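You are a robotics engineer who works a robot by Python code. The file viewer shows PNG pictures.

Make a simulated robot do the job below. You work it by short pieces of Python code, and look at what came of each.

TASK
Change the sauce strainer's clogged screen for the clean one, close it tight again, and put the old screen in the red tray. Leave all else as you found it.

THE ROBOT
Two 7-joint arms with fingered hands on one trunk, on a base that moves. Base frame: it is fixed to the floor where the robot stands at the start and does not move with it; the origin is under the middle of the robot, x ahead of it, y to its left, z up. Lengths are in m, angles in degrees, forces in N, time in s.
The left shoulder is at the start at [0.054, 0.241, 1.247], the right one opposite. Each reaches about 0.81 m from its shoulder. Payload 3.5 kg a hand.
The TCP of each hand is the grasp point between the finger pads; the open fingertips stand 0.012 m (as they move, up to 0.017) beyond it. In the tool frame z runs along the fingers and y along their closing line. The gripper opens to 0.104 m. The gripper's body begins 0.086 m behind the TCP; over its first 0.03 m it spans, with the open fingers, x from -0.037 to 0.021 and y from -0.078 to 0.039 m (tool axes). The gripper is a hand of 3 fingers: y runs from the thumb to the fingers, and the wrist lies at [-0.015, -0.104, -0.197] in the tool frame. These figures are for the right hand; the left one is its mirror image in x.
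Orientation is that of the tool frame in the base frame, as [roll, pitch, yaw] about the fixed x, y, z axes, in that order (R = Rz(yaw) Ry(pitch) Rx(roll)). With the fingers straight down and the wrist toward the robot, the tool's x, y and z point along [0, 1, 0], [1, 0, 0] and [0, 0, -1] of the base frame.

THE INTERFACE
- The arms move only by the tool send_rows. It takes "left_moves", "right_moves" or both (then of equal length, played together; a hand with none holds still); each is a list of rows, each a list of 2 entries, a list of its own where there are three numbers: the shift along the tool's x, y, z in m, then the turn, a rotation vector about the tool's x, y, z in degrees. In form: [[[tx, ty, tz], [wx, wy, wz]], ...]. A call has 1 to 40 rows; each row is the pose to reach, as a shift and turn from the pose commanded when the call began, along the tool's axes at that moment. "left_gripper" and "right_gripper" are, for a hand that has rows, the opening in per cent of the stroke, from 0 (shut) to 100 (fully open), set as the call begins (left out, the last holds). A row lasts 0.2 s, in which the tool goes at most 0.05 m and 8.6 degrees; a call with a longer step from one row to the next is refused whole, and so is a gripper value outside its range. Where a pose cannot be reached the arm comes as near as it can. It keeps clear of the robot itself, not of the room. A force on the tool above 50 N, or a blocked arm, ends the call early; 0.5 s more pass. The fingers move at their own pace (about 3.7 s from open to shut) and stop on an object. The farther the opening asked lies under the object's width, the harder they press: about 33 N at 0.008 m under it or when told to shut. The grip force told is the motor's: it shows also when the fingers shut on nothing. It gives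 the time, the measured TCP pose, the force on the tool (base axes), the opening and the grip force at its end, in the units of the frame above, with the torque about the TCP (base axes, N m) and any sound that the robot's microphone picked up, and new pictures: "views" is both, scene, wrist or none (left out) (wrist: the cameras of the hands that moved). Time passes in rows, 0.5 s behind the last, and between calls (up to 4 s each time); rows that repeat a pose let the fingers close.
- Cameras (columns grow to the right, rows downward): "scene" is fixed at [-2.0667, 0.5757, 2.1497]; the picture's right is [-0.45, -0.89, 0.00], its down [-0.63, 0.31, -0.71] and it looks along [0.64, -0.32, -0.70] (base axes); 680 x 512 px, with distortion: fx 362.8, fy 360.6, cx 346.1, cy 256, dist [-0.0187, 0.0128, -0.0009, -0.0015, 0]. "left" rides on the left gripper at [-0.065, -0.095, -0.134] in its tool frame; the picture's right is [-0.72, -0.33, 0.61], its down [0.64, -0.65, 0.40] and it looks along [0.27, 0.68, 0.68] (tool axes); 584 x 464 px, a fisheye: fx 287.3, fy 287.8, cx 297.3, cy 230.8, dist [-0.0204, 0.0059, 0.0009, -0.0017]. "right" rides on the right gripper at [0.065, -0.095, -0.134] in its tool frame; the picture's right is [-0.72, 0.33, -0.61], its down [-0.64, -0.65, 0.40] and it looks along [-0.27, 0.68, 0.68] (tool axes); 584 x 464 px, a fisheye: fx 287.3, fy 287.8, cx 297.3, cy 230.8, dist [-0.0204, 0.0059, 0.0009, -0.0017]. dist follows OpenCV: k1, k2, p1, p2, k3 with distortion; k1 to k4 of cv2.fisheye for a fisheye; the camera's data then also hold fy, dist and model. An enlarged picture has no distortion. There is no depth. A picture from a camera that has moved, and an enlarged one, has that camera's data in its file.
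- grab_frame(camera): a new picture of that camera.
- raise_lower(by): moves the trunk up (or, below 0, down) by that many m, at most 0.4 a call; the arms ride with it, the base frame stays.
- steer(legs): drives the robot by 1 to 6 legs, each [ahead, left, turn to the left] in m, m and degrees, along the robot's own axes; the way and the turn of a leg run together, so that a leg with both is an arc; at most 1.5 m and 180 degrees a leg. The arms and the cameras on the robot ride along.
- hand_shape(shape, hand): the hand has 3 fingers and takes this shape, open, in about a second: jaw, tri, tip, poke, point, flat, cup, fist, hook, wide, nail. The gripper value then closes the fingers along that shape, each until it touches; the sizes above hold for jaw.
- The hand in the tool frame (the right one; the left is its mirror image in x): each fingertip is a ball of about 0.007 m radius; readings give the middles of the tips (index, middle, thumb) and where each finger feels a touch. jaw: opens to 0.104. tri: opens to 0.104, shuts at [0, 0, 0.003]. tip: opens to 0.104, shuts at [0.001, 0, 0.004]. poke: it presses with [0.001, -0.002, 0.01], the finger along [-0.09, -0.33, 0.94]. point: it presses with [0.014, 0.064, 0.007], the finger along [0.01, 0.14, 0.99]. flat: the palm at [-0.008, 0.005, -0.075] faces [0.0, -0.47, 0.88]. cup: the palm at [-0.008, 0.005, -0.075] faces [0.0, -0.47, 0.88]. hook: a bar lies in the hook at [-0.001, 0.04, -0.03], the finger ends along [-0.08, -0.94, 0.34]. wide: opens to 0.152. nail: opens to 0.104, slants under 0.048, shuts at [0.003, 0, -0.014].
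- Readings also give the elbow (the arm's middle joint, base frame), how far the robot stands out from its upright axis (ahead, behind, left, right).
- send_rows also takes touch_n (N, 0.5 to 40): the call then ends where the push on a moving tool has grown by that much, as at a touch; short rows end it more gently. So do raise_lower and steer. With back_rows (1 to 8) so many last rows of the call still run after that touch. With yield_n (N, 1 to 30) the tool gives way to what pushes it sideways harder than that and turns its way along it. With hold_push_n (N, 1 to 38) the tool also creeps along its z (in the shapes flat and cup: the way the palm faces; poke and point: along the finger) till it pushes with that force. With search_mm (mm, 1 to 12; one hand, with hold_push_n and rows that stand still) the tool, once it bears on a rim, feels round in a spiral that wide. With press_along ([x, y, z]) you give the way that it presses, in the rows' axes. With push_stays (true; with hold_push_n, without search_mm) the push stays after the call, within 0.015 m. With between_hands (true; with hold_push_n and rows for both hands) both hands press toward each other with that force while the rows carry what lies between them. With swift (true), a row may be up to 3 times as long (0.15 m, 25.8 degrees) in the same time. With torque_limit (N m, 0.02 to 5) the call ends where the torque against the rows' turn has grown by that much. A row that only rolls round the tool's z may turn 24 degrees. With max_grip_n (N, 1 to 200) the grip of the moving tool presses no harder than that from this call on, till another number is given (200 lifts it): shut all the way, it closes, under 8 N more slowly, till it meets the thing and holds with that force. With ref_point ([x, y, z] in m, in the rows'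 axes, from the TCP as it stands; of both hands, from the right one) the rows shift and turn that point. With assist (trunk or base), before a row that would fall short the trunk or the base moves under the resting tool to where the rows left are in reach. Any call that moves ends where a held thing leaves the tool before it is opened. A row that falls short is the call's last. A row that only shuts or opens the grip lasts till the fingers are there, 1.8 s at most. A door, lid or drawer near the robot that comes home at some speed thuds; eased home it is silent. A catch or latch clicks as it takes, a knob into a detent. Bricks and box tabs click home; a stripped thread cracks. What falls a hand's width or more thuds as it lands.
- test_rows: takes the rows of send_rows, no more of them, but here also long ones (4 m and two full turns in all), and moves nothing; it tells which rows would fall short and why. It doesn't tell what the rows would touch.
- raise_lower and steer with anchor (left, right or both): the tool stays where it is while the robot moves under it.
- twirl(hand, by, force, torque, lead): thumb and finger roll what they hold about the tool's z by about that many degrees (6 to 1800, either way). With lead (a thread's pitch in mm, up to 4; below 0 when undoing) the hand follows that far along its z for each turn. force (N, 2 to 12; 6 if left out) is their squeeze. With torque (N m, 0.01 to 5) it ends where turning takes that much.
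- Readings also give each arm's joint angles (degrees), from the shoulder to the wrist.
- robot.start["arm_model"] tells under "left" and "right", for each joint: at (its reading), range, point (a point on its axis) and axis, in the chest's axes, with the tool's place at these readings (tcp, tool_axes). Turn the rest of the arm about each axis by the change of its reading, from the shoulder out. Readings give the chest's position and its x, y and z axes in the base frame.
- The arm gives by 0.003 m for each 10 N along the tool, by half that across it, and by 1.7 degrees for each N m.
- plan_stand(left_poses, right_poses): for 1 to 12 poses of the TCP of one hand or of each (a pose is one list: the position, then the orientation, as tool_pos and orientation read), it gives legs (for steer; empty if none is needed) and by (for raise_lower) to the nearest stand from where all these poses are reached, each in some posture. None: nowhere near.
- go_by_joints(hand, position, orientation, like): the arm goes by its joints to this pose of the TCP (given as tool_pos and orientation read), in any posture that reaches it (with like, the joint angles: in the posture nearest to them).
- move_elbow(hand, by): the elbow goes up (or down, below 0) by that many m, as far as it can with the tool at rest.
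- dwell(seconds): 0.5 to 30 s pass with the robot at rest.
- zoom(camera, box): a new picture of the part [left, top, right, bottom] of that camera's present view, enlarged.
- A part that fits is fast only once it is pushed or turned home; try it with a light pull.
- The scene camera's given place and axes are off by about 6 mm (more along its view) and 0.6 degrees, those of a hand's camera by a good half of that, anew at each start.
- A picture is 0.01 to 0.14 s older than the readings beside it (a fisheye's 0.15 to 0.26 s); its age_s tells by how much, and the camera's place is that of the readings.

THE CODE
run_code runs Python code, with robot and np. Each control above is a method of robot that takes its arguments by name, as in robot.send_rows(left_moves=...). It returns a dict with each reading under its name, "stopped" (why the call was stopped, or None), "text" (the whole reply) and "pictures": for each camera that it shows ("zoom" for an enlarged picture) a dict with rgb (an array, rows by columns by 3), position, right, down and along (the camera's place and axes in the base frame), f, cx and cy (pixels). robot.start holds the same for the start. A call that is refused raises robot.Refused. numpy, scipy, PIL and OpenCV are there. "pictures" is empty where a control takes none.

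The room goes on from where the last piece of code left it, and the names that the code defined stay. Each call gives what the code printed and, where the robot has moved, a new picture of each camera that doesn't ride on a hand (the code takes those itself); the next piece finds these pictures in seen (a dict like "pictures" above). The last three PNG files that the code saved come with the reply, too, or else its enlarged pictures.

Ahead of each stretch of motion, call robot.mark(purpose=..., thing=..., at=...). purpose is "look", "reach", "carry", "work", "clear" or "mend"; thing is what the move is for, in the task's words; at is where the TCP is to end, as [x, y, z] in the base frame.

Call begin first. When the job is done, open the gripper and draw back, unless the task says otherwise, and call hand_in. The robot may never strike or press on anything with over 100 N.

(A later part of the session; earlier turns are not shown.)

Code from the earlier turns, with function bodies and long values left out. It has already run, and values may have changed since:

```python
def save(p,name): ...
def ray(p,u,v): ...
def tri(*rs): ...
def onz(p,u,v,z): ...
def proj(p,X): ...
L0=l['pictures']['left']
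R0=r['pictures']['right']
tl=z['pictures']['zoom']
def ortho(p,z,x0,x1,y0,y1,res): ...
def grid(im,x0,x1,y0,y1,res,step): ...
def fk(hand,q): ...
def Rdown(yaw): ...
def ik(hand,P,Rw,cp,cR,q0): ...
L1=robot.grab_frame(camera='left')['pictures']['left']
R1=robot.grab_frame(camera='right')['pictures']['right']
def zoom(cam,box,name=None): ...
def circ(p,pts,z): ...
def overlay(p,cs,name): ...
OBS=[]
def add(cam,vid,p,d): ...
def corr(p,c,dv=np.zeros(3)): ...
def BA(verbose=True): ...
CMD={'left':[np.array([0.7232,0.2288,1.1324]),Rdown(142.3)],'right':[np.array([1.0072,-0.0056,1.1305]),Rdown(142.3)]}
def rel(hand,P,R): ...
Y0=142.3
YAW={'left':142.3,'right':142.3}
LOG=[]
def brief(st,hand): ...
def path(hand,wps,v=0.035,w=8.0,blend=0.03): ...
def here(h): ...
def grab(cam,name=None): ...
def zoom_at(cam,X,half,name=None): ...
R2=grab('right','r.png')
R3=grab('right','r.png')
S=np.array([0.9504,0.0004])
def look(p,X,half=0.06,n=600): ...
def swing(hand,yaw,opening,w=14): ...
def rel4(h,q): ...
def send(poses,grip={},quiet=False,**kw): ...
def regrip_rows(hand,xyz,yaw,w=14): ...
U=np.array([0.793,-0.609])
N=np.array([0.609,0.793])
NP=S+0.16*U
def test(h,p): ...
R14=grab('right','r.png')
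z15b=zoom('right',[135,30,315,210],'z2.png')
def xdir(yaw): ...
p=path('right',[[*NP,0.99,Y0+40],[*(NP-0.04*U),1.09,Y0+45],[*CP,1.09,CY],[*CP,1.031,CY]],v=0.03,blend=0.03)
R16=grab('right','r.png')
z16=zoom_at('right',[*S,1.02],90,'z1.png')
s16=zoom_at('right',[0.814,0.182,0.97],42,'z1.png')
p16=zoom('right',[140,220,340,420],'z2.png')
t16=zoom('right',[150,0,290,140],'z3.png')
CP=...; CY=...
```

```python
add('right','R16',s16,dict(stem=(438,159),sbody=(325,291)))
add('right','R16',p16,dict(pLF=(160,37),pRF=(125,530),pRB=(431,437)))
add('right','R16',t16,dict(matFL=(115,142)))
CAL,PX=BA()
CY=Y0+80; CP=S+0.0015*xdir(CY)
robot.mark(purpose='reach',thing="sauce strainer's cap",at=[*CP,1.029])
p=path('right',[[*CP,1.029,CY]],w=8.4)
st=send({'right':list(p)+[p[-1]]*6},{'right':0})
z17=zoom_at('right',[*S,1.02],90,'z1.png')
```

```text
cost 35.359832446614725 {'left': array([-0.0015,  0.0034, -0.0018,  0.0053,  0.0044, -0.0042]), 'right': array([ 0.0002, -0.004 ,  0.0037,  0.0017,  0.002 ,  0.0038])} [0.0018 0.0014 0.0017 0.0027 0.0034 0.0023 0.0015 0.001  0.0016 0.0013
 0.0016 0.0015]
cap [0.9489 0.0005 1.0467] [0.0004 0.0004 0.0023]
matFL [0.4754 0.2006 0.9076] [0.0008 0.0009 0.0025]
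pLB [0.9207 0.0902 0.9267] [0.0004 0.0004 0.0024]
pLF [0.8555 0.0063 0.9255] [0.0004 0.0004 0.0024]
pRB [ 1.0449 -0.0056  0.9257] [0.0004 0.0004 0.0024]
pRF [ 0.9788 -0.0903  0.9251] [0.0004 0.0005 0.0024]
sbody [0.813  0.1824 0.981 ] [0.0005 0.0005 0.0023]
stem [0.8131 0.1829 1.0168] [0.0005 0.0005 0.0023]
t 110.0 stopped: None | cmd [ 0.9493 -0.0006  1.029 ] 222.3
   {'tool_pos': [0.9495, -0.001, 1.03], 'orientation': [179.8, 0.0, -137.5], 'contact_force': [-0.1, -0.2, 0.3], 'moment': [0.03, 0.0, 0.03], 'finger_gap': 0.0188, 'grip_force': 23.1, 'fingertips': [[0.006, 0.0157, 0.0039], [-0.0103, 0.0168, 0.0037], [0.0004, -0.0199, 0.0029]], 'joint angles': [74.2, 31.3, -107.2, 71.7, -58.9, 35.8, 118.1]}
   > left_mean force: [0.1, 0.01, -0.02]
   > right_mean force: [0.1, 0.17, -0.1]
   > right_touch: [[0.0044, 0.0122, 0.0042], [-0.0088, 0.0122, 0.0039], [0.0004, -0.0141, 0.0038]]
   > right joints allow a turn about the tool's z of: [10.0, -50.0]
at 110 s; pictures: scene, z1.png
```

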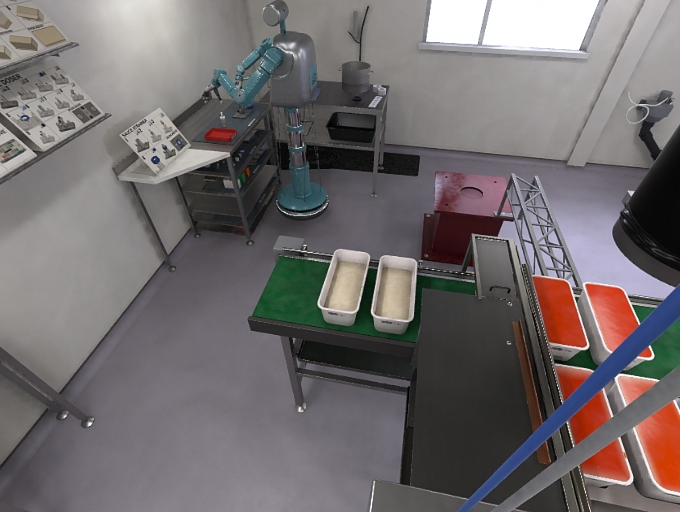

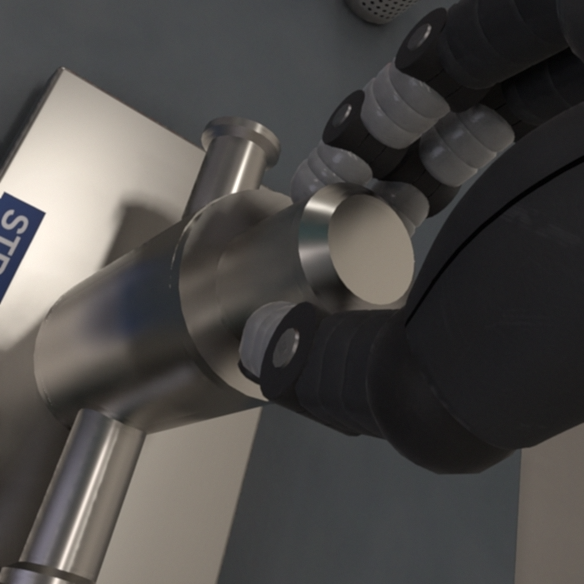

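```python
CAPPOSE=here('right').copy()
robot.mark(purpose='carry',thing="sauce strainer's cap",at=[*CP,1.098])
st=send({'right':path('right',[[*CP,1.098,CY]],v=0.009)})
R18=grab('right','r.png'); z18=zoom_at('right',[*S,1.04],90,'z1.png'); zs=zoom('scene',[205,65,285,135],'z2.png')
```

```text
t 112.4 stopped: None | cmd [ 0.9493 -0.0006  1.098 ] 222.3
   {'tool_pos': [0.9475, -0.0, 1.1011], 'orientation': [179.8, 0.0, -137.5], 'contact_force': [0.1, -0.1, -2.2], 'moment': [0.03, 0.01, -0.02], 'finger_gap': 0.0171, 'grip_force': 33.1, 'fingertips': [[0.003, 0.0147, 0.0039], [-0.0118, 0.0155, 0.004], [0.0004, -0.0199, 0.0029]], 'joint angles': [83.9, 35.4, -109.0, 81.5, -60.5, 38.4, 127.0]}
   > right_touch: [[0.0022, 0.0119, 0.0039], [-0.0091, 0.0116, 0.0037], [-0.0008, -0.0154, 0.0029]]
   > right joints allow a turn about the tool's z of: [10.0, -70.0]
at 112 s; pictures: scene, r.png, z1.png, z2.png
```

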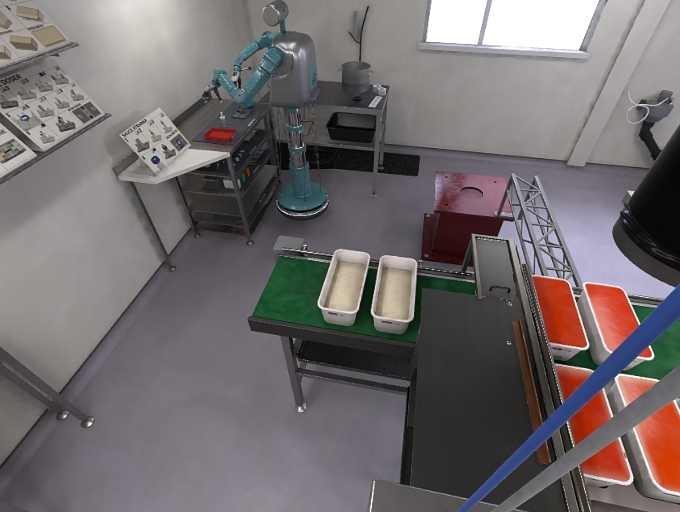

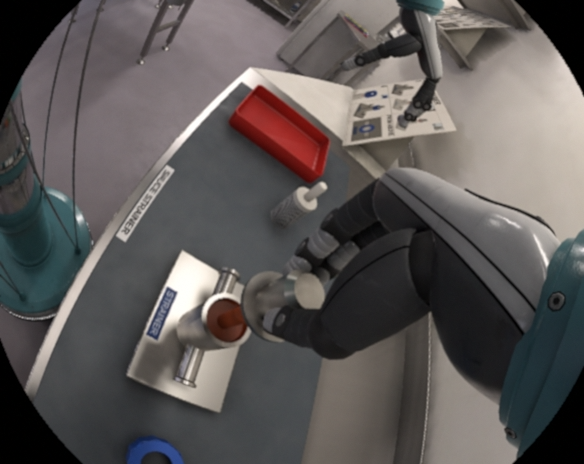

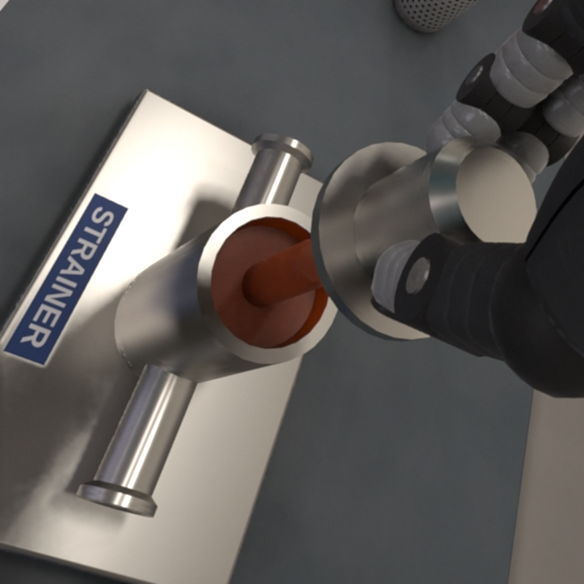

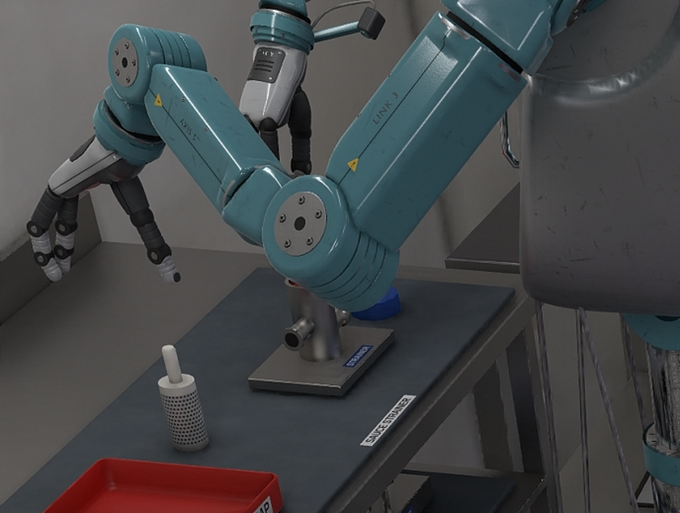

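```python
W=S+0.21*U-0.01*N
LY=Y0-35
SL=np.array([0.9492,0.0003])
def ydir(yaw): return np.array([np.sin(np.radians(yaw)),-np.cos(np.radians(yaw))])
LP=SL-0.0025*xdir(LY)-0.0005*ydir(LY)
pr=path('right',[[*W,1.098,Y0+70]],v=0.03)
pl=path('left',[[*(LP-0.04*U),1.10,LY],[*LP,1.07,LY]],v=0.028,blend=0.04)
test('right',pr); t_=robot.test_rows(left_moves=[rel4('left',q) for q in list(pl)+[[*LP,1.02,LY],[*LP,1.14,LY]]])['text']; print(t_,len(pr),len(pl))
if t_.startswith('every'):
    robot.mark(purpose='reach',thing="clogged screen",at=[*LP,1.025])
    st=send({'right':pr,'left':pl},{'left':36})
L19=grab('left','l.png'); zl19=zoom_at('left',[*S,1.0],70,'z1.png'); zr19=zoom_at('right',[*S,1.03],55,'z2.png')
```

```text
every row is in reach
right fingertips at the last pose, as now bent (base frame): [[1.1, -0.124, 1.096], [1.113, -0.116, 1.096], [1.121, -0.152, 1.097]]
every row is in reach
left fingertips at the last pose, as now bent (base frame): [[1.008, 0.01, 1.137], [1.003, 0.026, 1.136], [0.894, -0.02, 1.138]] 9 14
t 115.7 stopped: None | cmd [ 1.1108 -0.1354  1.098 ] 212.3
   {'tool_pos': [1.1102, -0.1364, 1.0999], 'orientation': [-179.7, 0.0, -147.3], 'contact_force': [-0.6, 0.8, -2.2], 'moment': [0.01, -0.02, 0.0], 'finger_gap': 0.0168, 'grip_force': 33.6, 'fingertips': [[0.003, 0.0147, 0.0039], [-0.0124, 0.0145, 0.0042], [-0.002, -0.0203, 0.0025]], 'joint angles': [79.4, 59.1, -102.9, 76.8, -52.1, 48.9, 106.8]}
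   > right_touch: [[0.0001, 0.0121, 0.0038], [-0.0103, 0.013, 0.0041], [-0.0023, -0.0157, 0.0031]]
   > left joints allow a turn about the tool's z of: [60.0, -40.0]
   > right joints allow a turn about the tool's z of: [30.0, -310.0]
t 115.7 stopped: None | cmd [ 0.9495 -0.0022  1.07  ] 107.3
   {'tool_pos': [0.9516, -0.001, 1.0717], 'orientation': [-180.0, 0.2, 107.5], 'contact_force': [-0.5, 0.5, -0.7], 'moment': [0.01, 0.02, 0.0], 'finger_gap': 0.0386, 'grip_force': 0.0, 'fingertips': [[-0.0063, 0.0259, 0.004], [0.0113, 0.0251, 0.0041], [0.0001, -0.0262, 0.0032]], 'joint angles': [49.7, -4.4, -66.3, 69.6, 24.2, -63.1, 31.3]}
   > right_touch: [[0.0001, 0.0121, 0.0038], [-0.0103, 0.013, 0.0041], [-0.0023, -0.0157, 0.0031]]
   > left joints allow a turn about the tool's z of: [60.0, -40.0]
   > right joints allow a turn about the tool's z of: [30.0, -310.0]
at 116 s; pictures: scene, l.png, z1.png, z2.png
```

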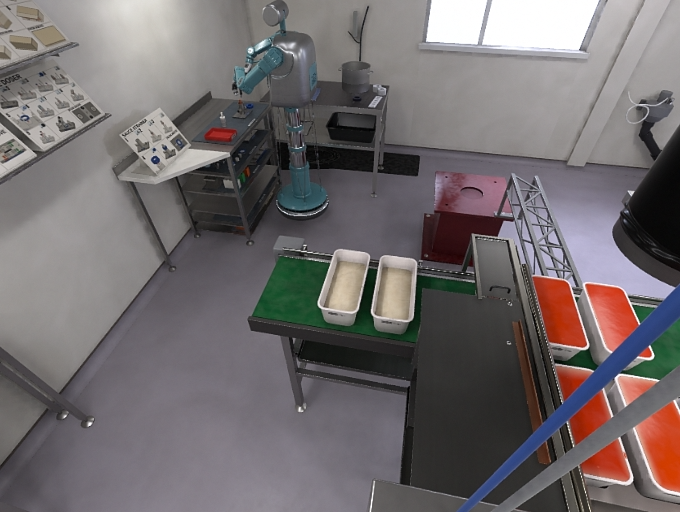

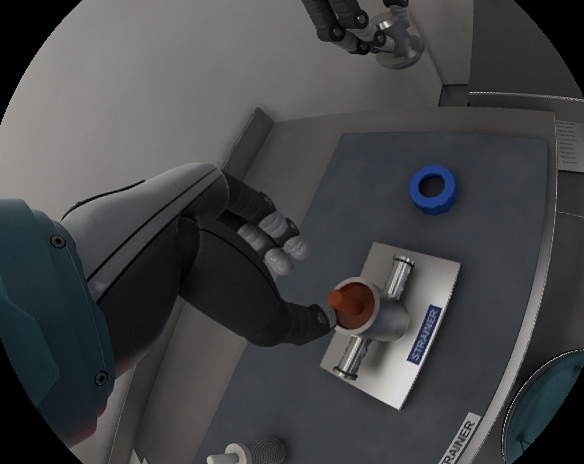

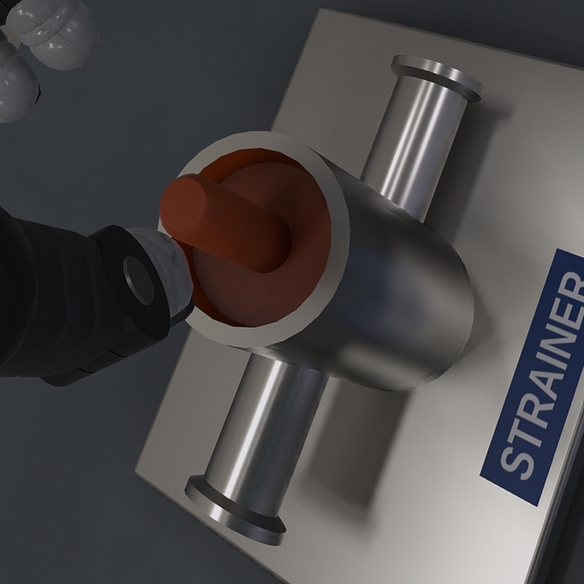

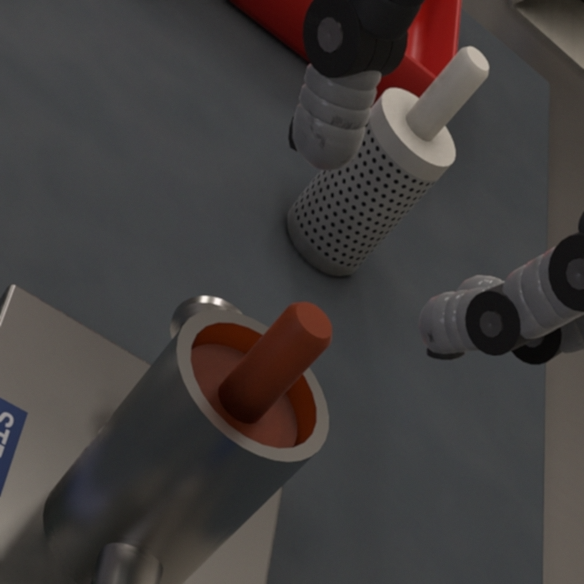

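```python
pl19=zoom('left',[300,225,490,415],'z1.png')
cl19=zoom('left',[345,0,435,90],'z2.png')
sl19=zoom('left',[195,404,295,464],'z3.png')
cr19=zoom('right',[225,245,345,365])
add('left','L19',zl19,dict(ostem=(184,205),pRB=(321,8)))
add('right','R19',zr19,dict(ostem=(314,321),stem=(478,58),sbody=(419,128),pLF=(13,286)))
add('left','L19',L19,dict(pLB=(321,365),pLF=(398.5,409),pRF=(460,263)))
CAL,PX=BA()
print(L19['position'], L19['position']-Rdown(LY)@np.array([-0.065,-0.095,-0.134]))
```

```text
cost 49.890865236370615 {'left': array([-0.0014,  0.0025, -0.0035,  0.0011,  0.0027, -0.0021]), 'right': array([-0.0004, -0.0034,  0.0049,  0.0014,  0.0003,  0.0044])} [0.0016 0.0012 0.0016 0.0021 0.0027 0.0019 0.0014 0.001  0.0015 0.0012
 0.0014 0.0013]
cap [0.9491 0.0005 1.0453] [0.0004 0.0004 0.0022]
matFL [0.4747 0.2011 0.906 ] [0.0007 0.0008 0.0024]
ostem [0.9498 0.0009 1.0338] [0.0005 0.0006 0.0022]
pLB [0.9209 0.0902 0.9247] [0.0004 0.0004 0.0023]
pLF [0.8554 0.0066 0.9239] [0.0004 0.0004 0.0022]
pRB [ 1.045  -0.0055  0.9239] [0.0004 0.0004 0.0023]
pRF [ 0.9789 -0.0902  0.9234] [0.0004 0.0004 0.0023]
sbody [0.8132 0.1827 0.9795] [0.0005 0.0005 0.0022]
stem [0.8134 0.1831 1.0155] [0.0005 0.0005 0.0022]
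[ 0.8804 -0.0916  1.2064] [ 0.9518 -0.0013  1.0724]
at 116 s; pictures: z1.png, z2.png, z3.png
```

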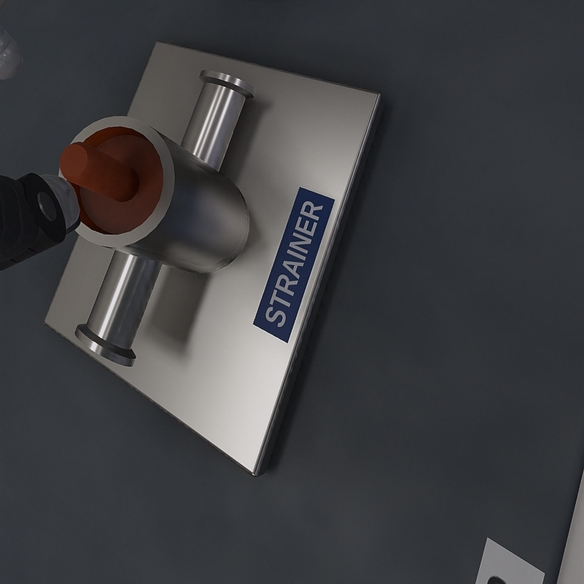

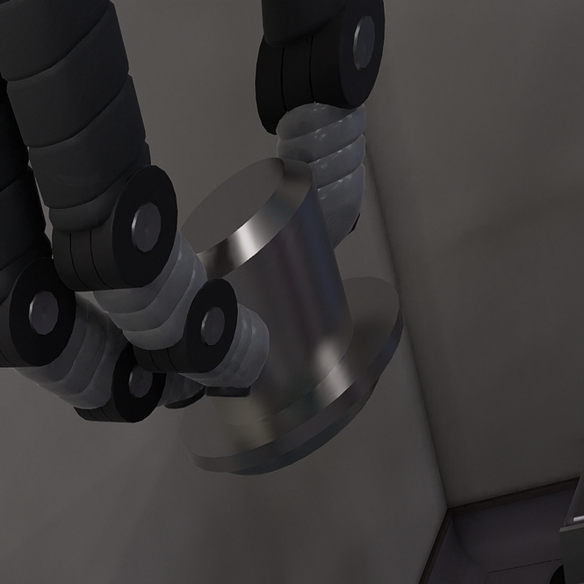

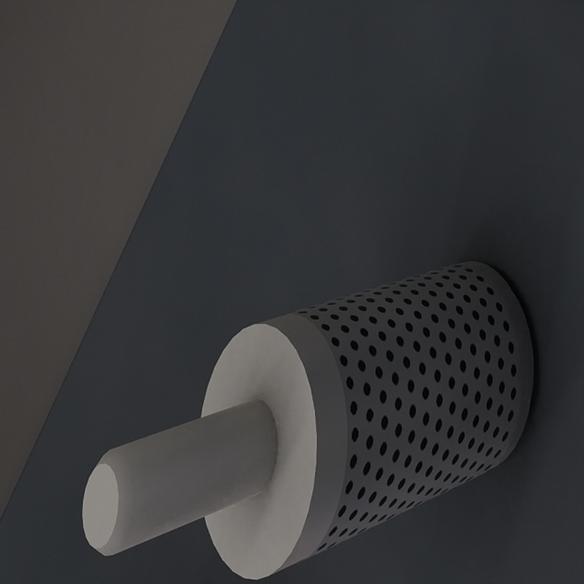

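```python
OBS[:]=[o for o in OBS if not (o[1]=='L19' and o[3] in ('pLB','pLF','pRF'))]
add('left','L19',pl19,dict(pLB=(45,321),pLF=(254,474),pRF=(379,94)))
add('left','L19',sl19,dict(stem=(100,505),sbody=(259,451)))
CAL,PX=BA()
def resid(h):
    d=np.array([np.array(s[h+'_tool_pos'])-c[h][0] for s,c in LOG if s['stopped'] is None and abs(s[h+'_contact_force'][2])<3])
    d=np.unique(d.round(4),axis=0); return d.mean(0),d.std(0),len(d)
print(resid('left'),resid('right'))
OFFL=np.array([0.0015,0.0007,0.0015])
LP=PX['ostem'][:2]-0.002*xdir(LY)-0.0003*ydir(LY)-OFFL[:2]
robot.mark(purpose='reach',thing="clogged screen",at=[*LP,1.024])
st=send({'left':path('left',[[*LP,1.024,LY]],v=0.02)})
zr20=zoom_at('right',[*S,1.02],45,'z2.png')
if st['stopped'] is None:
    st=send({'left':[here('left')]*2},{'left':0},max_grip_n=12)
print(st['right_fingertips'],st['right_finger_gap'])
zl20=zoom_at('left',[*S,1.01],70,'z1.png'); zr20=zoom_at('right',[*S,1.02],45,'z3.png')
```

```text
cost 43.78030145839441 {'left': array([-0.0014,  0.0026, -0.0029,  0.0021,  0.0028, -0.0021]), 'right': array([-0.0003, -0.0036,  0.0045,  0.0011,  0.0006,  0.0043])} [0.0016 0.0012 0.0016 0.002  0.0025 0.0017 0.0014 0.001  0.0015 0.0012
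 0.0014 0.0013]
cap [0.949  0.0006 1.0457] [0.0004 0.0004 0.0022]
matFL [0.4749 0.2011 0.9065] [0.0007 0.0008 0.0023]
ostem [0.9498 0.0006 1.0344] [0.0004 0.0006 0.0022]
pLB [0.9208 0.0904 0.9254] [0.0004 0.0004 0.0023]
pLF [0.8553 0.0065 0.9243] [0.0004 0.0004 0.0022]
pRB [ 1.045  -0.0055  0.9243] [0.0004 0.0004 0.0023]
pRF [ 0.9788 -0.0903  0.9238] [0.0004 0.0004 0.0023]
sbody [0.8131 0.1826 0.9799] [0.0005 0.0005 0.0022]
stem [0.8134 0.1831 1.0159] [0.0005 0.0005 0.0022]
(array([0.0011, 0.0004, 0.0009]), array([0.0004, 0.0007, 0.0007]), 24) (array([-0.001 , -0.0003,  0.0016]), array([0.0008, 0.0007, 0.0007]), 18)
t 117.1 stopped: None | cmd [ 0.9486 -0.0021  1.024 ] 107.3
   {'tool_pos': [0.9508, -0.0027, 1.0239], 'orientation': [-180.0, 0.2, 107.5], 'contact_force': [-0.1, 1.1, 0.5], 'moment': [0.03, 0.03, -0.03], 'finger_gap': 0.0386, 'grip_force': 0.1, 'fingertips': [[-0.0063, 0.0259, 0.004], [0.0113, 0.0251, 0.0041], [0.0001, -0.0262, 0.0032]], 'joint angles': [53.1, -4.3, -79.1, 61.7, 28.6, -52.2, 38.7]}
   > right_touch: [[0.0007, 0.0118, 0.0048], [-0.0098, 0.013, 0.0044], [-0.0022, -0.0156, 0.0022]]
   > left joints allow a turn about the tool's z of: [50.0, -40.0]
t 119.7 stopped: None | cmd [ 0.9486 -0.0021  1.024 ] 107.3
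   {'tool_pos': [0.9507, -0.0027, 1.0237], 'orientation': [-180.0, 0.2, 107.5], 'contact_force': [0.0, -1.6, -0.3], 'moment': [-0.02, -0.02, 0.01], 'finger_gap': 0.0056, 'grip_force': 9.7, 'fingertips': [[-0.0058, 0.002, 0.0023], [0.012, 0.0092, 0.0036], [0.0005, -0.0117, 0.0035]], 'joint angles': [53.1, -4.3, -79.0, 61.7, 28.6, -52.1, 38.6]}
   > left_mean force: [0.21, -0.28, -0.15]
   > left_touch: [[-0.002, 0.0019, 0.004], [0.0098, 0.0051, 0.0043], [0.0024, -0.0053, 0.0014]]
   > right_mean force: [-0.04, -0.09, -1.92]
   > right_touch: [[0.0005, 0.0116, 0.0035], [-0.0099, 0.0133, 0.0049], [-0.0016, -0.0163, 0.0032]]
   > left joints allow a turn about the tool's z of: [50.0, -40.0]
[[0.003, 0.0147, 0.0039], [-0.0124, 0.0145, 0.0042], [-0.002, -0.0203, 0.0025]] 0.0168
at 120 s; pictures: scene, z2.png, z1.png, z3.png
```

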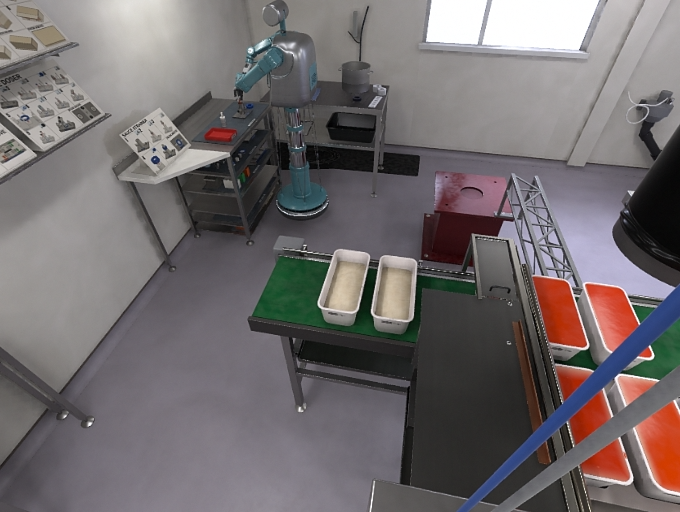

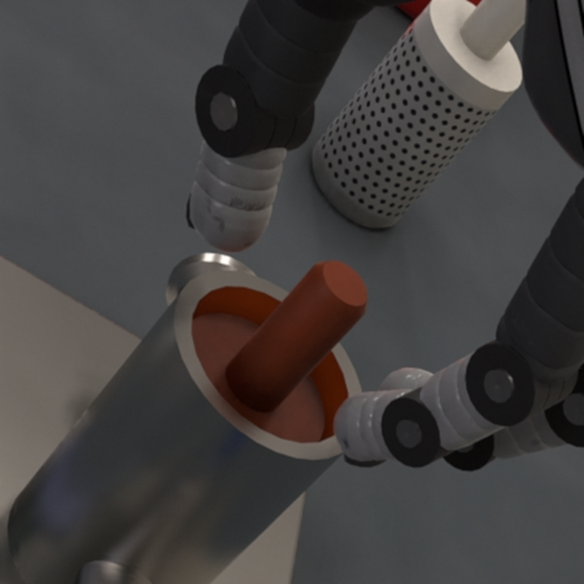

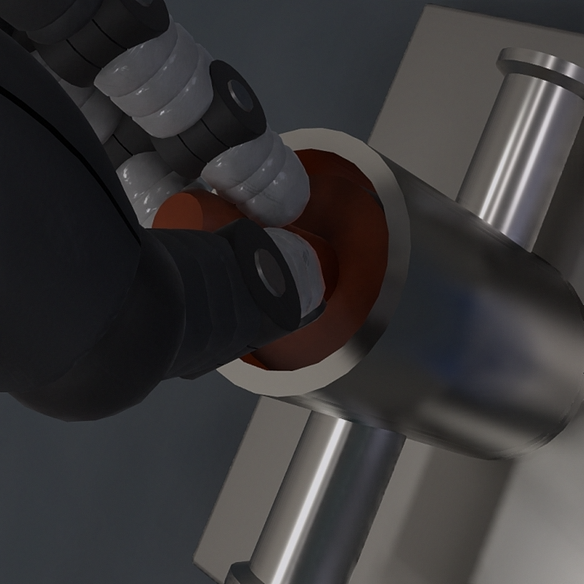

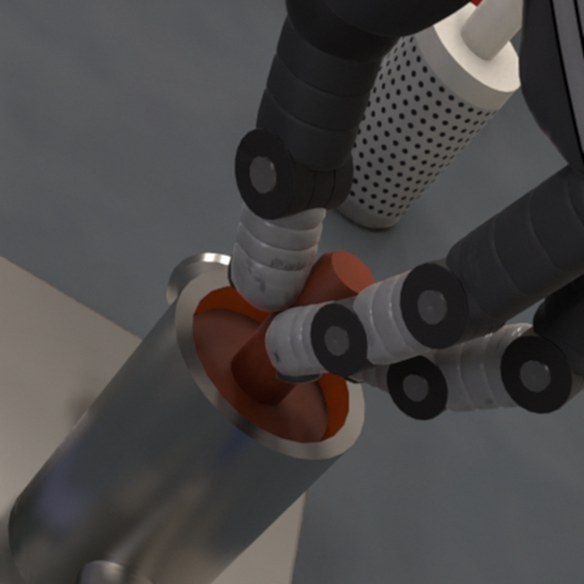

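```python
OLDPOSE=here('left').copy()
robot.mark(purpose='carry',thing="clogged screen",at=[0.63,0.25,1.01])
st=send({'left':path('left',[[*LP,1.128,LY]],v=0.012)})
L21=grab('left','l.png'); zl21=zoom_at('left',[*S,1.06],80,'z1.png'); zr21=zoom_at('right',[*S,1.05],70,'z2.png')
Lc=corr(L1,CAL['left']); Tc=corr(t16,CAL['right']); tlc=corr(tl,CAL['left'])
TR=[tri(ray(tlc,*a),ray(Tc,*b)) for a,b in [((393,98),(172,275)),((378,410),(195,149)),((75,128),(511,468))]]
print(TR, (TR[1][0]+TR[2][0])/2)
```

```text
t 122.2 stopped: None | cmd [ 0.9486 -0.0021  1.128 ] 107.3
   {'tool_pos': [0.9502, -0.0012, 1.1285], 'orientation': [-180.0, 0.2, 107.5], 'contact_force': [-0.2, -0.1, -0.2], 'moment': [0.03, 0.0, 0.01], 'finger_gap': 0.0017, 'grip_force': 12.4, 'fingertips': [[-0.006, -0.0018, 0.0027], [0.012, 0.0092, 0.0036], [-0.0001, -0.0108, 0.0028]], 'joint angles': [65.9, 0.3, -81.0, 76.7, 39.0, -64.1, 44.5]}
   > left_touch: [-, [0.0102, 0.0063, 0.0037], [0.0001, -0.0052, 0.0017]]
   > right_touch: [[0.0011, 0.0119, 0.0047], [-0.0103, 0.0128, 0.004], [-0.0021, -0.0158, 0.0024]]
   > left joints allow a turn about the tool's z of: [70.0, -60.0]
[(array([0.6232, 0.1327, 0.9463]), [0.0015634923532760942, 0.0015634923532760563]), (array([0.5195, 0.2155, 0.9412]), [0.002104920447754402, 0.002104920447754417]), (array([0.7429, 0.2841, 0.9459]), [0.00026118245704678404, 0.00026118245704673726])] [0.6312 0.2498 0.9435]
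at 122 s; pictures: scene, l.png, z1.png, z2.png
```

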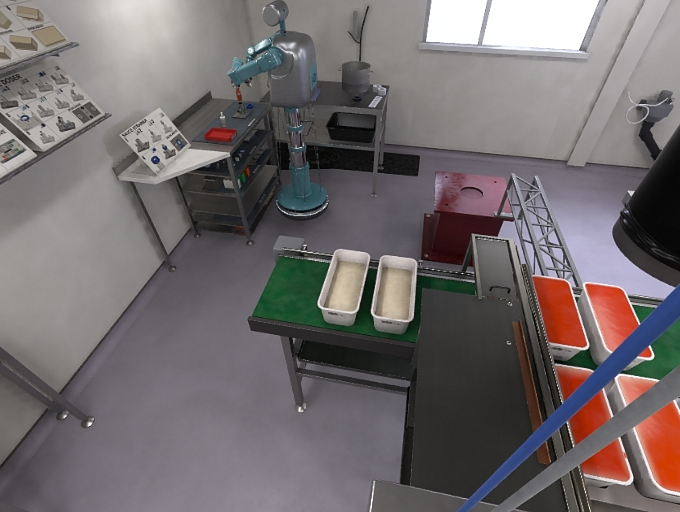

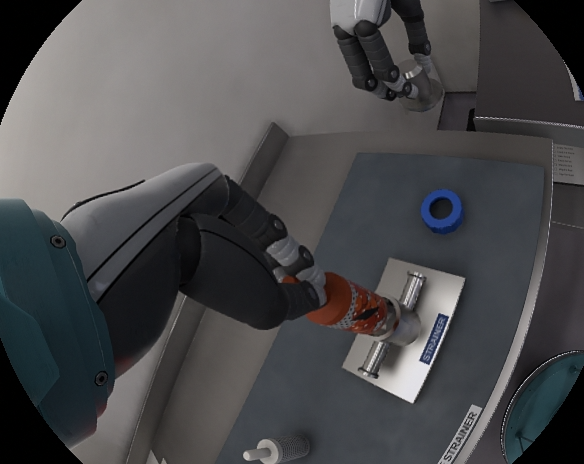

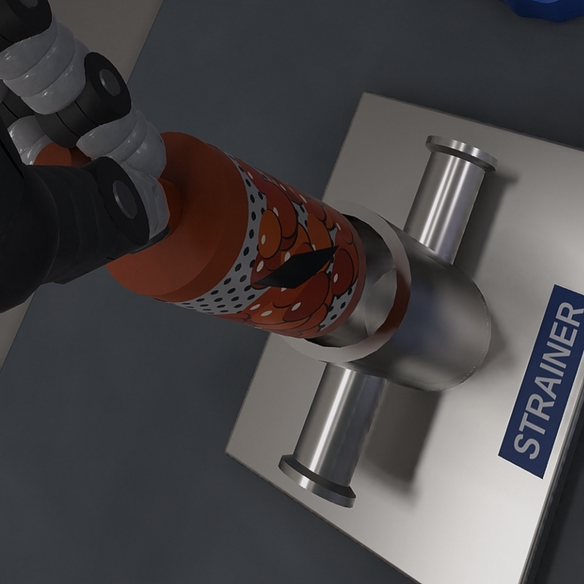

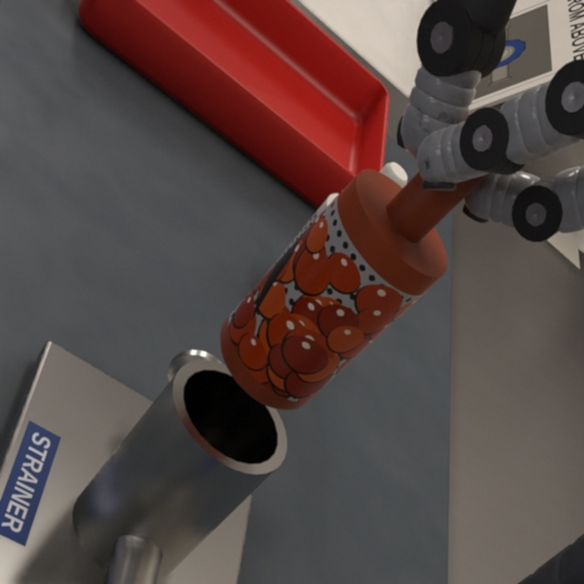

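```python
TY=Y0-15
TP=np.array([0.635,0.252])-0.005*xdir(TY)
p=path('left',[[*TP,1.128,TY],[*TP,1.022,TY]],v=0.025,blend=0.06)
t_=robot.test_rows(left_moves=[rel4('left',q) for q in p])['text']; print(t_,len(p))
if t_.startswith('every'):
    robot.mark(purpose='carry',thing="clogged screen",at=[*TP,1.009])
    st=send({'left':p})
    zs=zoom('scene',[195,95,255,150],'z2.png')
    if st['stopped'] is None:
        st=send({'left':[[*TP,z,TY] for z in np.arange(1.0195,1.002,-0.002)]},touch_n=2)
L22=grab('left'); zl22=zoom_at('left',[*TP,0.96],100,'z1.png'); zs=zoom('scene',[195,95,255,150],'z3.png')
```

```text
every row is in reach
left fingertips at the last pose, as now bent (base frame): [[0.641, 0.242, 1.021], [0.64, 0.264, 1.019], [0.63, 0.241, 1.02]] 22
t 127.2 stopped: None | cmd [0.638 0.248 1.022] 127.3
   {'tool_pos': [0.6381, 0.2484, 1.0226], 'orientation': [-179.9, 0.1, 127.3], 'contact_force': [0.5, -0.2, -2.0], 'moment': [-0.01, 0.0, -0.03], 'finger_gap': 0.0012, 'grip_force': 11.4, 'fingertips': [[-0.005, -0.0041, 0.0013], [0.0117, 0.01, 0.0038], [0.0019, -0.0118, 0.0031]], 'joint angles': [50.2, 54.6, -78.2, 93.7, 40.3, -38.9, 40.9]}
   > left_touch: [-, [0.0107, 0.0062, 0.0049], [0.0006, -0.0073, 0.0037]]
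   > right_touch: [[0.0013, 0.0116, 0.0032], [-0.0106, 0.013, 0.004], [-0.0032, -0.0148, 0.0031]]
   > left joints allow a turn about the tool's z of: [10.0, -150.0]
t 129.3 stopped: stopped in row 8 (left hand): the force on the tool changed by as much as was asked; the commanded pose now lies on the row's line, as far along as the tool got | cmd [0.64   0.2474 1.0097] 127.3
   {'tool_pos': [0.64, 0.2474, 1.0097], 'orientation': [-179.9, 0.0, 127.3], 'contact_force': [0.3, -0.6, -0.1], 'moment': [-0.01, -0.02, 0.01], 'finger_gap': 0.0016, 'grip_force': 11.7, 'fingertips': [[-0.0051, -0.0052, 0.0007], [0.0117, 0.01, 0.0038], [-0.0004, -0.0098, 0.0034]], 'joint angles': [49.0, 53.4, -78.2, 91.6, 39.2, -37.5, 41.0]}
   > left_touch: [-, [0.0087, 0.0057, 0.004], [0.0006, -0.0074, 0.0038]]
   > right_touch: [[0.0016, 0.0115, 0.0038], [-0.0109, 0.0137, 0.0034], [-0.0028, -0.0151, 0.003]]
   > left joints allow a turn about the tool's z of: [10.0, -150.0]
   > stopped in row 8 (left hand): the force on the tool changed by as much as was asked; the commanded pose now lies on the row's line, as far along as the tool got
at 129 s; pictures: scene, z2.png, z1.png, z3.png
```

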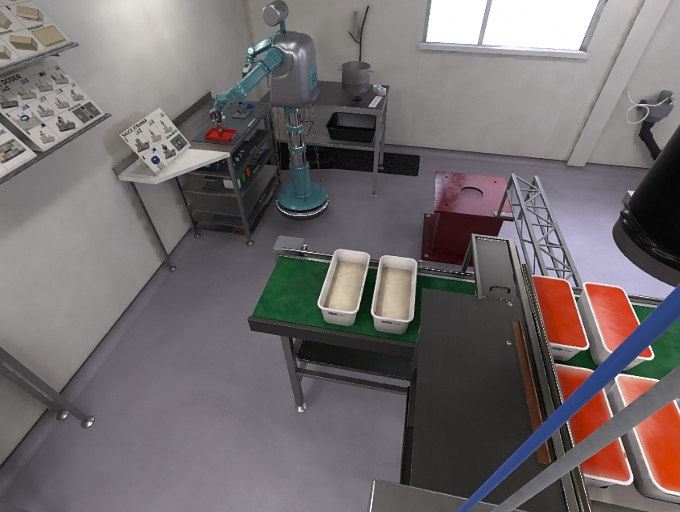

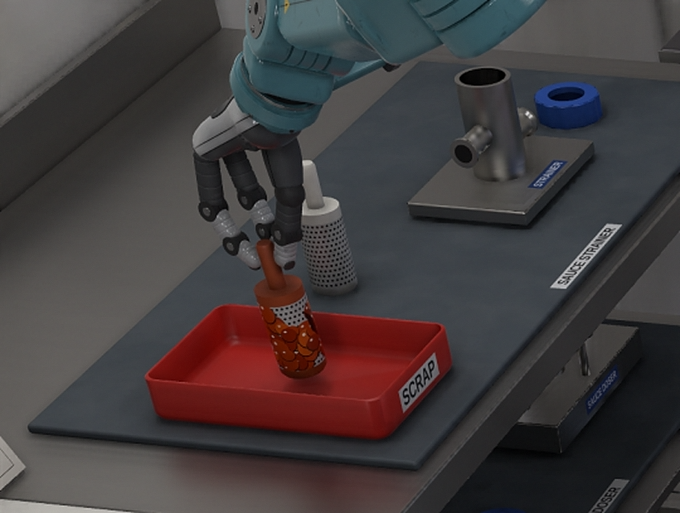

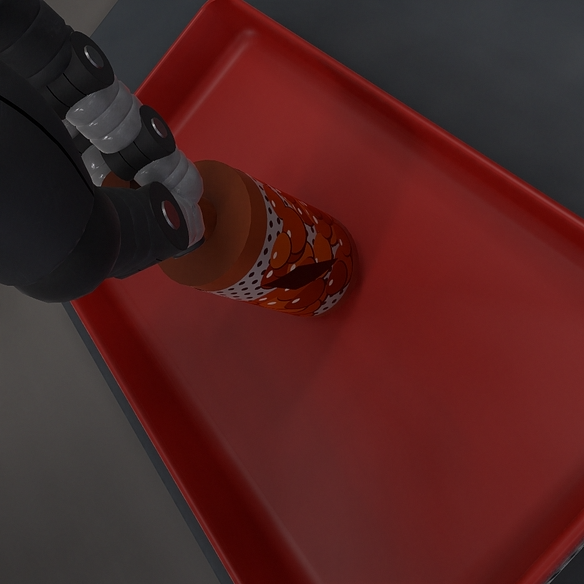

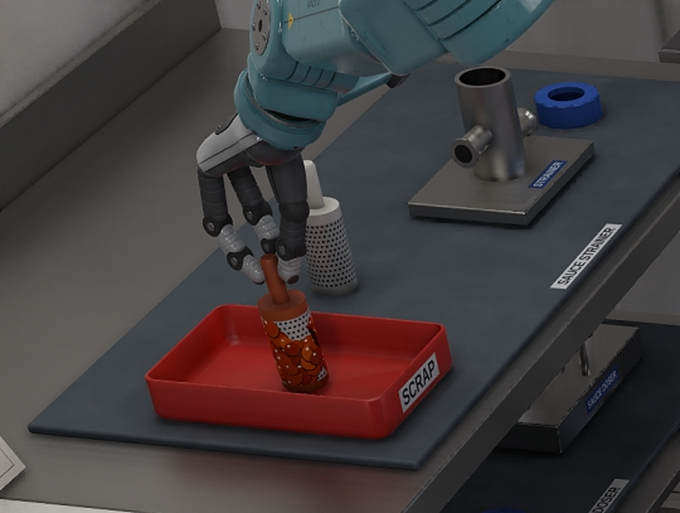

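```python
CMD['left']=[np.array([*TP,1.009]),Rdown(TY)]; YAW['left']=TY
robot.mark(purpose='clear',thing="clogged screen",at=[*TP,1.009])
st=send({'left':[here('left')]},{'left':38})
NY=Y0-25
C0=PX['stem'][:2].copy()
GP=C0+0.0025*xdir(NY)-np.array([0.0012,0.0002])
robot.mark(purpose='reach',thing="clean screen",at=[*GP,1.006])
p=path('left',[[*TP,1.07,TY],[*GP,1.07,NY],[*GP,1.04,NY]],v=0.028,blend=0.025)
st=send({'left':p})
L23=grab('left','l.png'); zl23=zoom_at('left',[*C0,0.98],60,'z1.png'); zr23=zoom_at('right',[*C0,0.99],35,'z2.png')
```

```text
t 130.8 stopped: None | cmd [0.638 0.248 1.009] 127.3
   {'tool_pos': [0.639, 0.2482, 1.0091], 'orientation': [-179.9, 0.0, 127.3], 'contact_force': [-0.8, -0.8, -0.6], 'moment': [-0.01, 0.0, 0.0], 'finger_gap': 0.0365, 'grip_force': 0.0, 'fingertips': [[-0.0062, 0.0273, 0.004], [0.0113, 0.0267, 0.005], [0.0006, -0.0289, 0.0026]], 'joint angles': [48.9, 53.6, -78.2, 91.8, 39.1, -37.4, 41.1]}
   > left_mean force: [0.27, 0.14, -0.16]
   > right_mean force: [-0.24, 0.04, -1.82]
   > right_touch: [[0.001, 0.0124, 0.0044], [-0.011, 0.0125, 0.0042], [-0.0035, -0.0152, 0.0026]]
   > left joints allow a turn about the tool's z of: [10.0, -150.0]
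t 133.4 stopped: None | cmd [0.8111 0.1851 1.04  ] 117.3
   {'tool_pos': [0.8108, 0.187, 1.0393], 'orientation': [-179.9, 0.2, 117.2], 'contact_force': [0.6, 0.1, 0.0], 'moment': [0.0, 0.0, 0.0], 'finger_gap': 0.0365, 'grip_force': 0.1, 'fingertips': [[-0.0062, 0.0273, 0.004], [0.0113, 0.0267, 0.005], [-0.0008, -0.027, 0.003]], 'joint angles': [57.7, 27.6, -78.8, 78.2, 42.1, -47.0, 34.8]}
   > right_touch: [[0.0011, 0.0123, 0.0035], [-0.0105, 0.0127, 0.0041], [-0.0022, -0.0144, 0.0022]]
   > left joints allow a turn about the tool's z of: [60.0, -100.0]
at 133 s; pictures: scene, l.png, z1.png, z2.png
```

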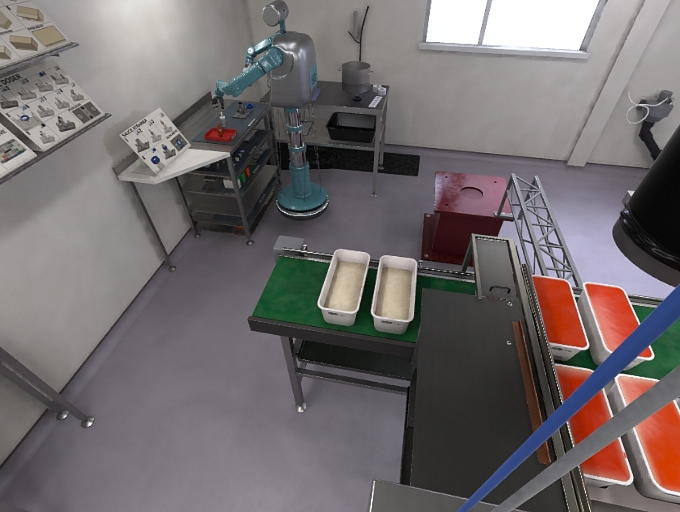

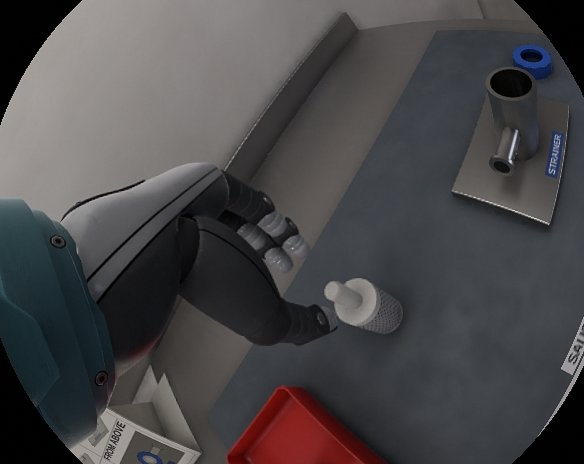

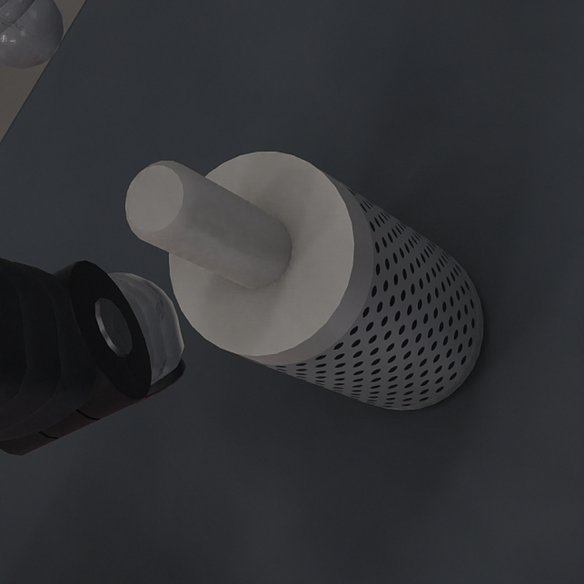

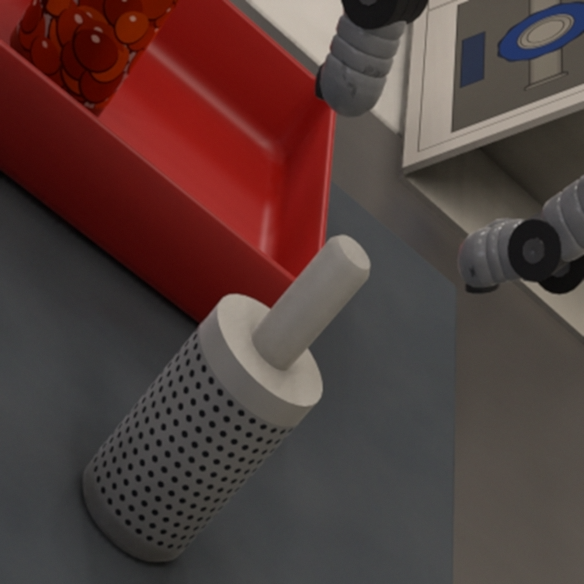

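```python
add('left','L23',zl23,dict(stem=(155,198),sbody=(262,254)))
CAL,PX=BA()
def meanR(Ms): 
    u_,s_,v_=np.linalg.svd(sum(Ms)); return u_@v_
def axes(p): return np.stack([p['right'],p['down'],p['along']],1)
MT={'left':meanR([Rdown(y).T@axes(p) for p,y in [(L0,90),(L1,142.3),(L19,107.5),(L21,107.5),(L22,127.3),(L23,117.2)]]),
    'right':meanR([Rdown(y).T@axes(p) for p,y in [(R0,90),(R1,142.3),(R2,62.5),(R3,62.5),(R16,197.4),(R18,222.5),(R14,182.3)]])}
PT={'left':np.array([-0.065,-0.095,-0.134]),'right':np.array([0.065,-0.095,-0.134])}
def toolcam(p,h):
    q=dict(p); q['position']=PT[h]; q['right'],q['down'],q['along']=MT[h].T
    return corr(q,CAL[h])
tc=toolcam(zl23,'left')
edge=[(169,262),(262,151),(354,245),(262,356),(322,328),(196,330),(328,178)]
for z in (0.058,0.060,0.062):
    print(z,circ(tc,edge,z),onz(tc,155,198,z-0.036))
tc=toolcam(zl19,'left')
for z in (0.036,0.038,0.040): print('old',onz(tc,184,205,z), circ(tc,[(258,131),(349,222),(250,347),(178,176),(190,324),(326,160),(318,316)],z+0.029))
tc=toolcam(zl20,'left')
for z in (-0.012,-0.010,-0.008): print('old gripped',onz(tc,178,217,z))
```

```text
cost 45.133417814041835 {'left': array([-0.001 ,  0.0023, -0.0029,  0.0018,  0.0021, -0.002 ]), 'right': array([-0.0002, -0.0036,  0.0045,  0.0013,  0.0006,  0.0042])} [0.0015 0.0011 0.0016 0.0019 0.0024 0.0017 0.0014 0.001  0.0015 0.0012
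 0.0014 0.0013]
cap [0.949  0.0006 1.0458] [0.0004 0.0004 0.0022]
matFL [0.4749 0.2009 0.9067] [0.0007 0.0008 0.0023]
ostem [0.9498 0.0005 1.0345] [0.0004 0.0006 0.0022]
pLB [0.9208 0.0904 0.9255] [0.0004 0.0004 0.0023]
pLF [0.8553 0.0065 0.9243] [0.0004 0.0004 0.0022]
pRB [ 1.045  -0.0055  0.9244] [0.0004 0.0004 0.0023]
pRF [ 0.9788 -0.0902  0.9238] [0.0004 0.0004 0.0023]
sbody [0.813  0.1827 0.98  ] [0.0005 0.0005 0.0022]
stem [0.8134 0.183  1.0161] [0.0005 0.0005 0.0022]
0.058 (array([-0.0048, -0.0023]), 0.0182, 5e-05) [-0.0053 -0.0029  0.022 ]
0.06 (array([-0.0042, -0.0013]), 0.0184, 5e-05) [-0.0046 -0.0017  0.024 ]
0.062 (array([-0.0035, -0.0003]), 0.0186, 5e-05) [-0.0039 -0.0005  0.026 ]
old [ 0.0006 -0.0018  0.036 ] (array([ 0.001 , -0.0007]), 0.0238, 0.00016)
old [ 0.0013 -0.0006  0.038 ] (array([0.0016, 0.0003]), 0.0241, 0.00016)
old [0.0021 0.0005 0.04  ] (array([0.0023, 0.0013]), 0.0243, 0.00017)
old gripped [ 0.0043 -0.0015 -0.012 ]
old gripped [ 0.0054  0.     -0.01  ]
old gripped [ 0.0065  0.0016 -0.008 ]
at 133 s; pictures: none, as the robot has not moved
```

```python
GP2=GP-0.0015*xdir(NY)-0.0006*ydir(NY)
robot.mark(purpose='reach',thing="clean screen",at=[*GP2,1.005])
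st=send({'left':path('left',[[*GP2,1.005,NY]],v=0.018)},{'left':28})
if st['stopped'] is None:
    st=send({'left':[here('left')]*2},{'left':0},max_grip_n=12)
zl24=zoom_at('left',[*C0,0.98],70,'z1.png'); zr24=zoom_at('right',[*C0,0.99],35,'z2.png')
```

```text
t 134.7 stopped: None | cmd [0.8112 0.1835 1.005 ] 117.3
   {'tool_pos': [0.8116, 0.1829, 1.0052], 'orientation': [-179.9, 0.2, 117.2], 'contact_force': [-0.4, 0.6, 0.1], 'moment': [-0.01, -0.03, -0.01], 'finger_gap': 0.0281, 'grip_force': 0.1, 'fingertips': [[-0.0056, 0.0222, 0.0041], [0.011, 0.0209, 0.004], [0.0003, -0.0235, 0.0029]], 'joint angles': [55.4, 25.3, -80.8, 72.7, 40.2, -41.9, 35.2]}
   > right_touch: [[0.0006, 0.0126, 0.004], [-0.0116, 0.0129, 0.0041], [-0.0028, -0.0151, 0.0027]]
   > left joints allow a turn about the tool's z of: [20.0, -90.0]
t 136.6 stopped: None | cmd [0.8112 0.1835 1.005 ] 117.3
   {'tool_pos': [0.8118, 0.1828, 1.0055], 'orientation': [180.0, 0.2, 117.2], 'contact_force': [0.4, -0.2, -0.1], 'moment': [0.01, 0.02, -0.03], 'finger_gap': 0.006, 'grip_force': 8.0, 'fingertips': [[-0.0063, 0.0112, 0.0038], [0.0111, 0.0043, 0.0023], [0.0013, -0.0121, 0.0015]], 'joint angles': [55.4, 25.3, -80.7, 72.8, 40.2, -42.0, 35.2]}
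   > left_mean force: [0.19, -0.02, -0.04]
   > left_touch: [[-0.0053, 0.0069, 0.0034], [0.0049, 0.0014, 0.0021], [-0.0007, -0.0065, 0.0031]]
   > right_mean force: [-0.05, -0.07, -1.76]
   > right_touch: [[0.0008, 0.0117, 0.0046], [-0.0105, 0.012, 0.0036], [-0.0034, -0.0151, 0.0028]]
   > left joints allow a turn about the tool's z of: [20.0, -90.0]
at 137 s; pictures: scene, z1.png, z2.png
```

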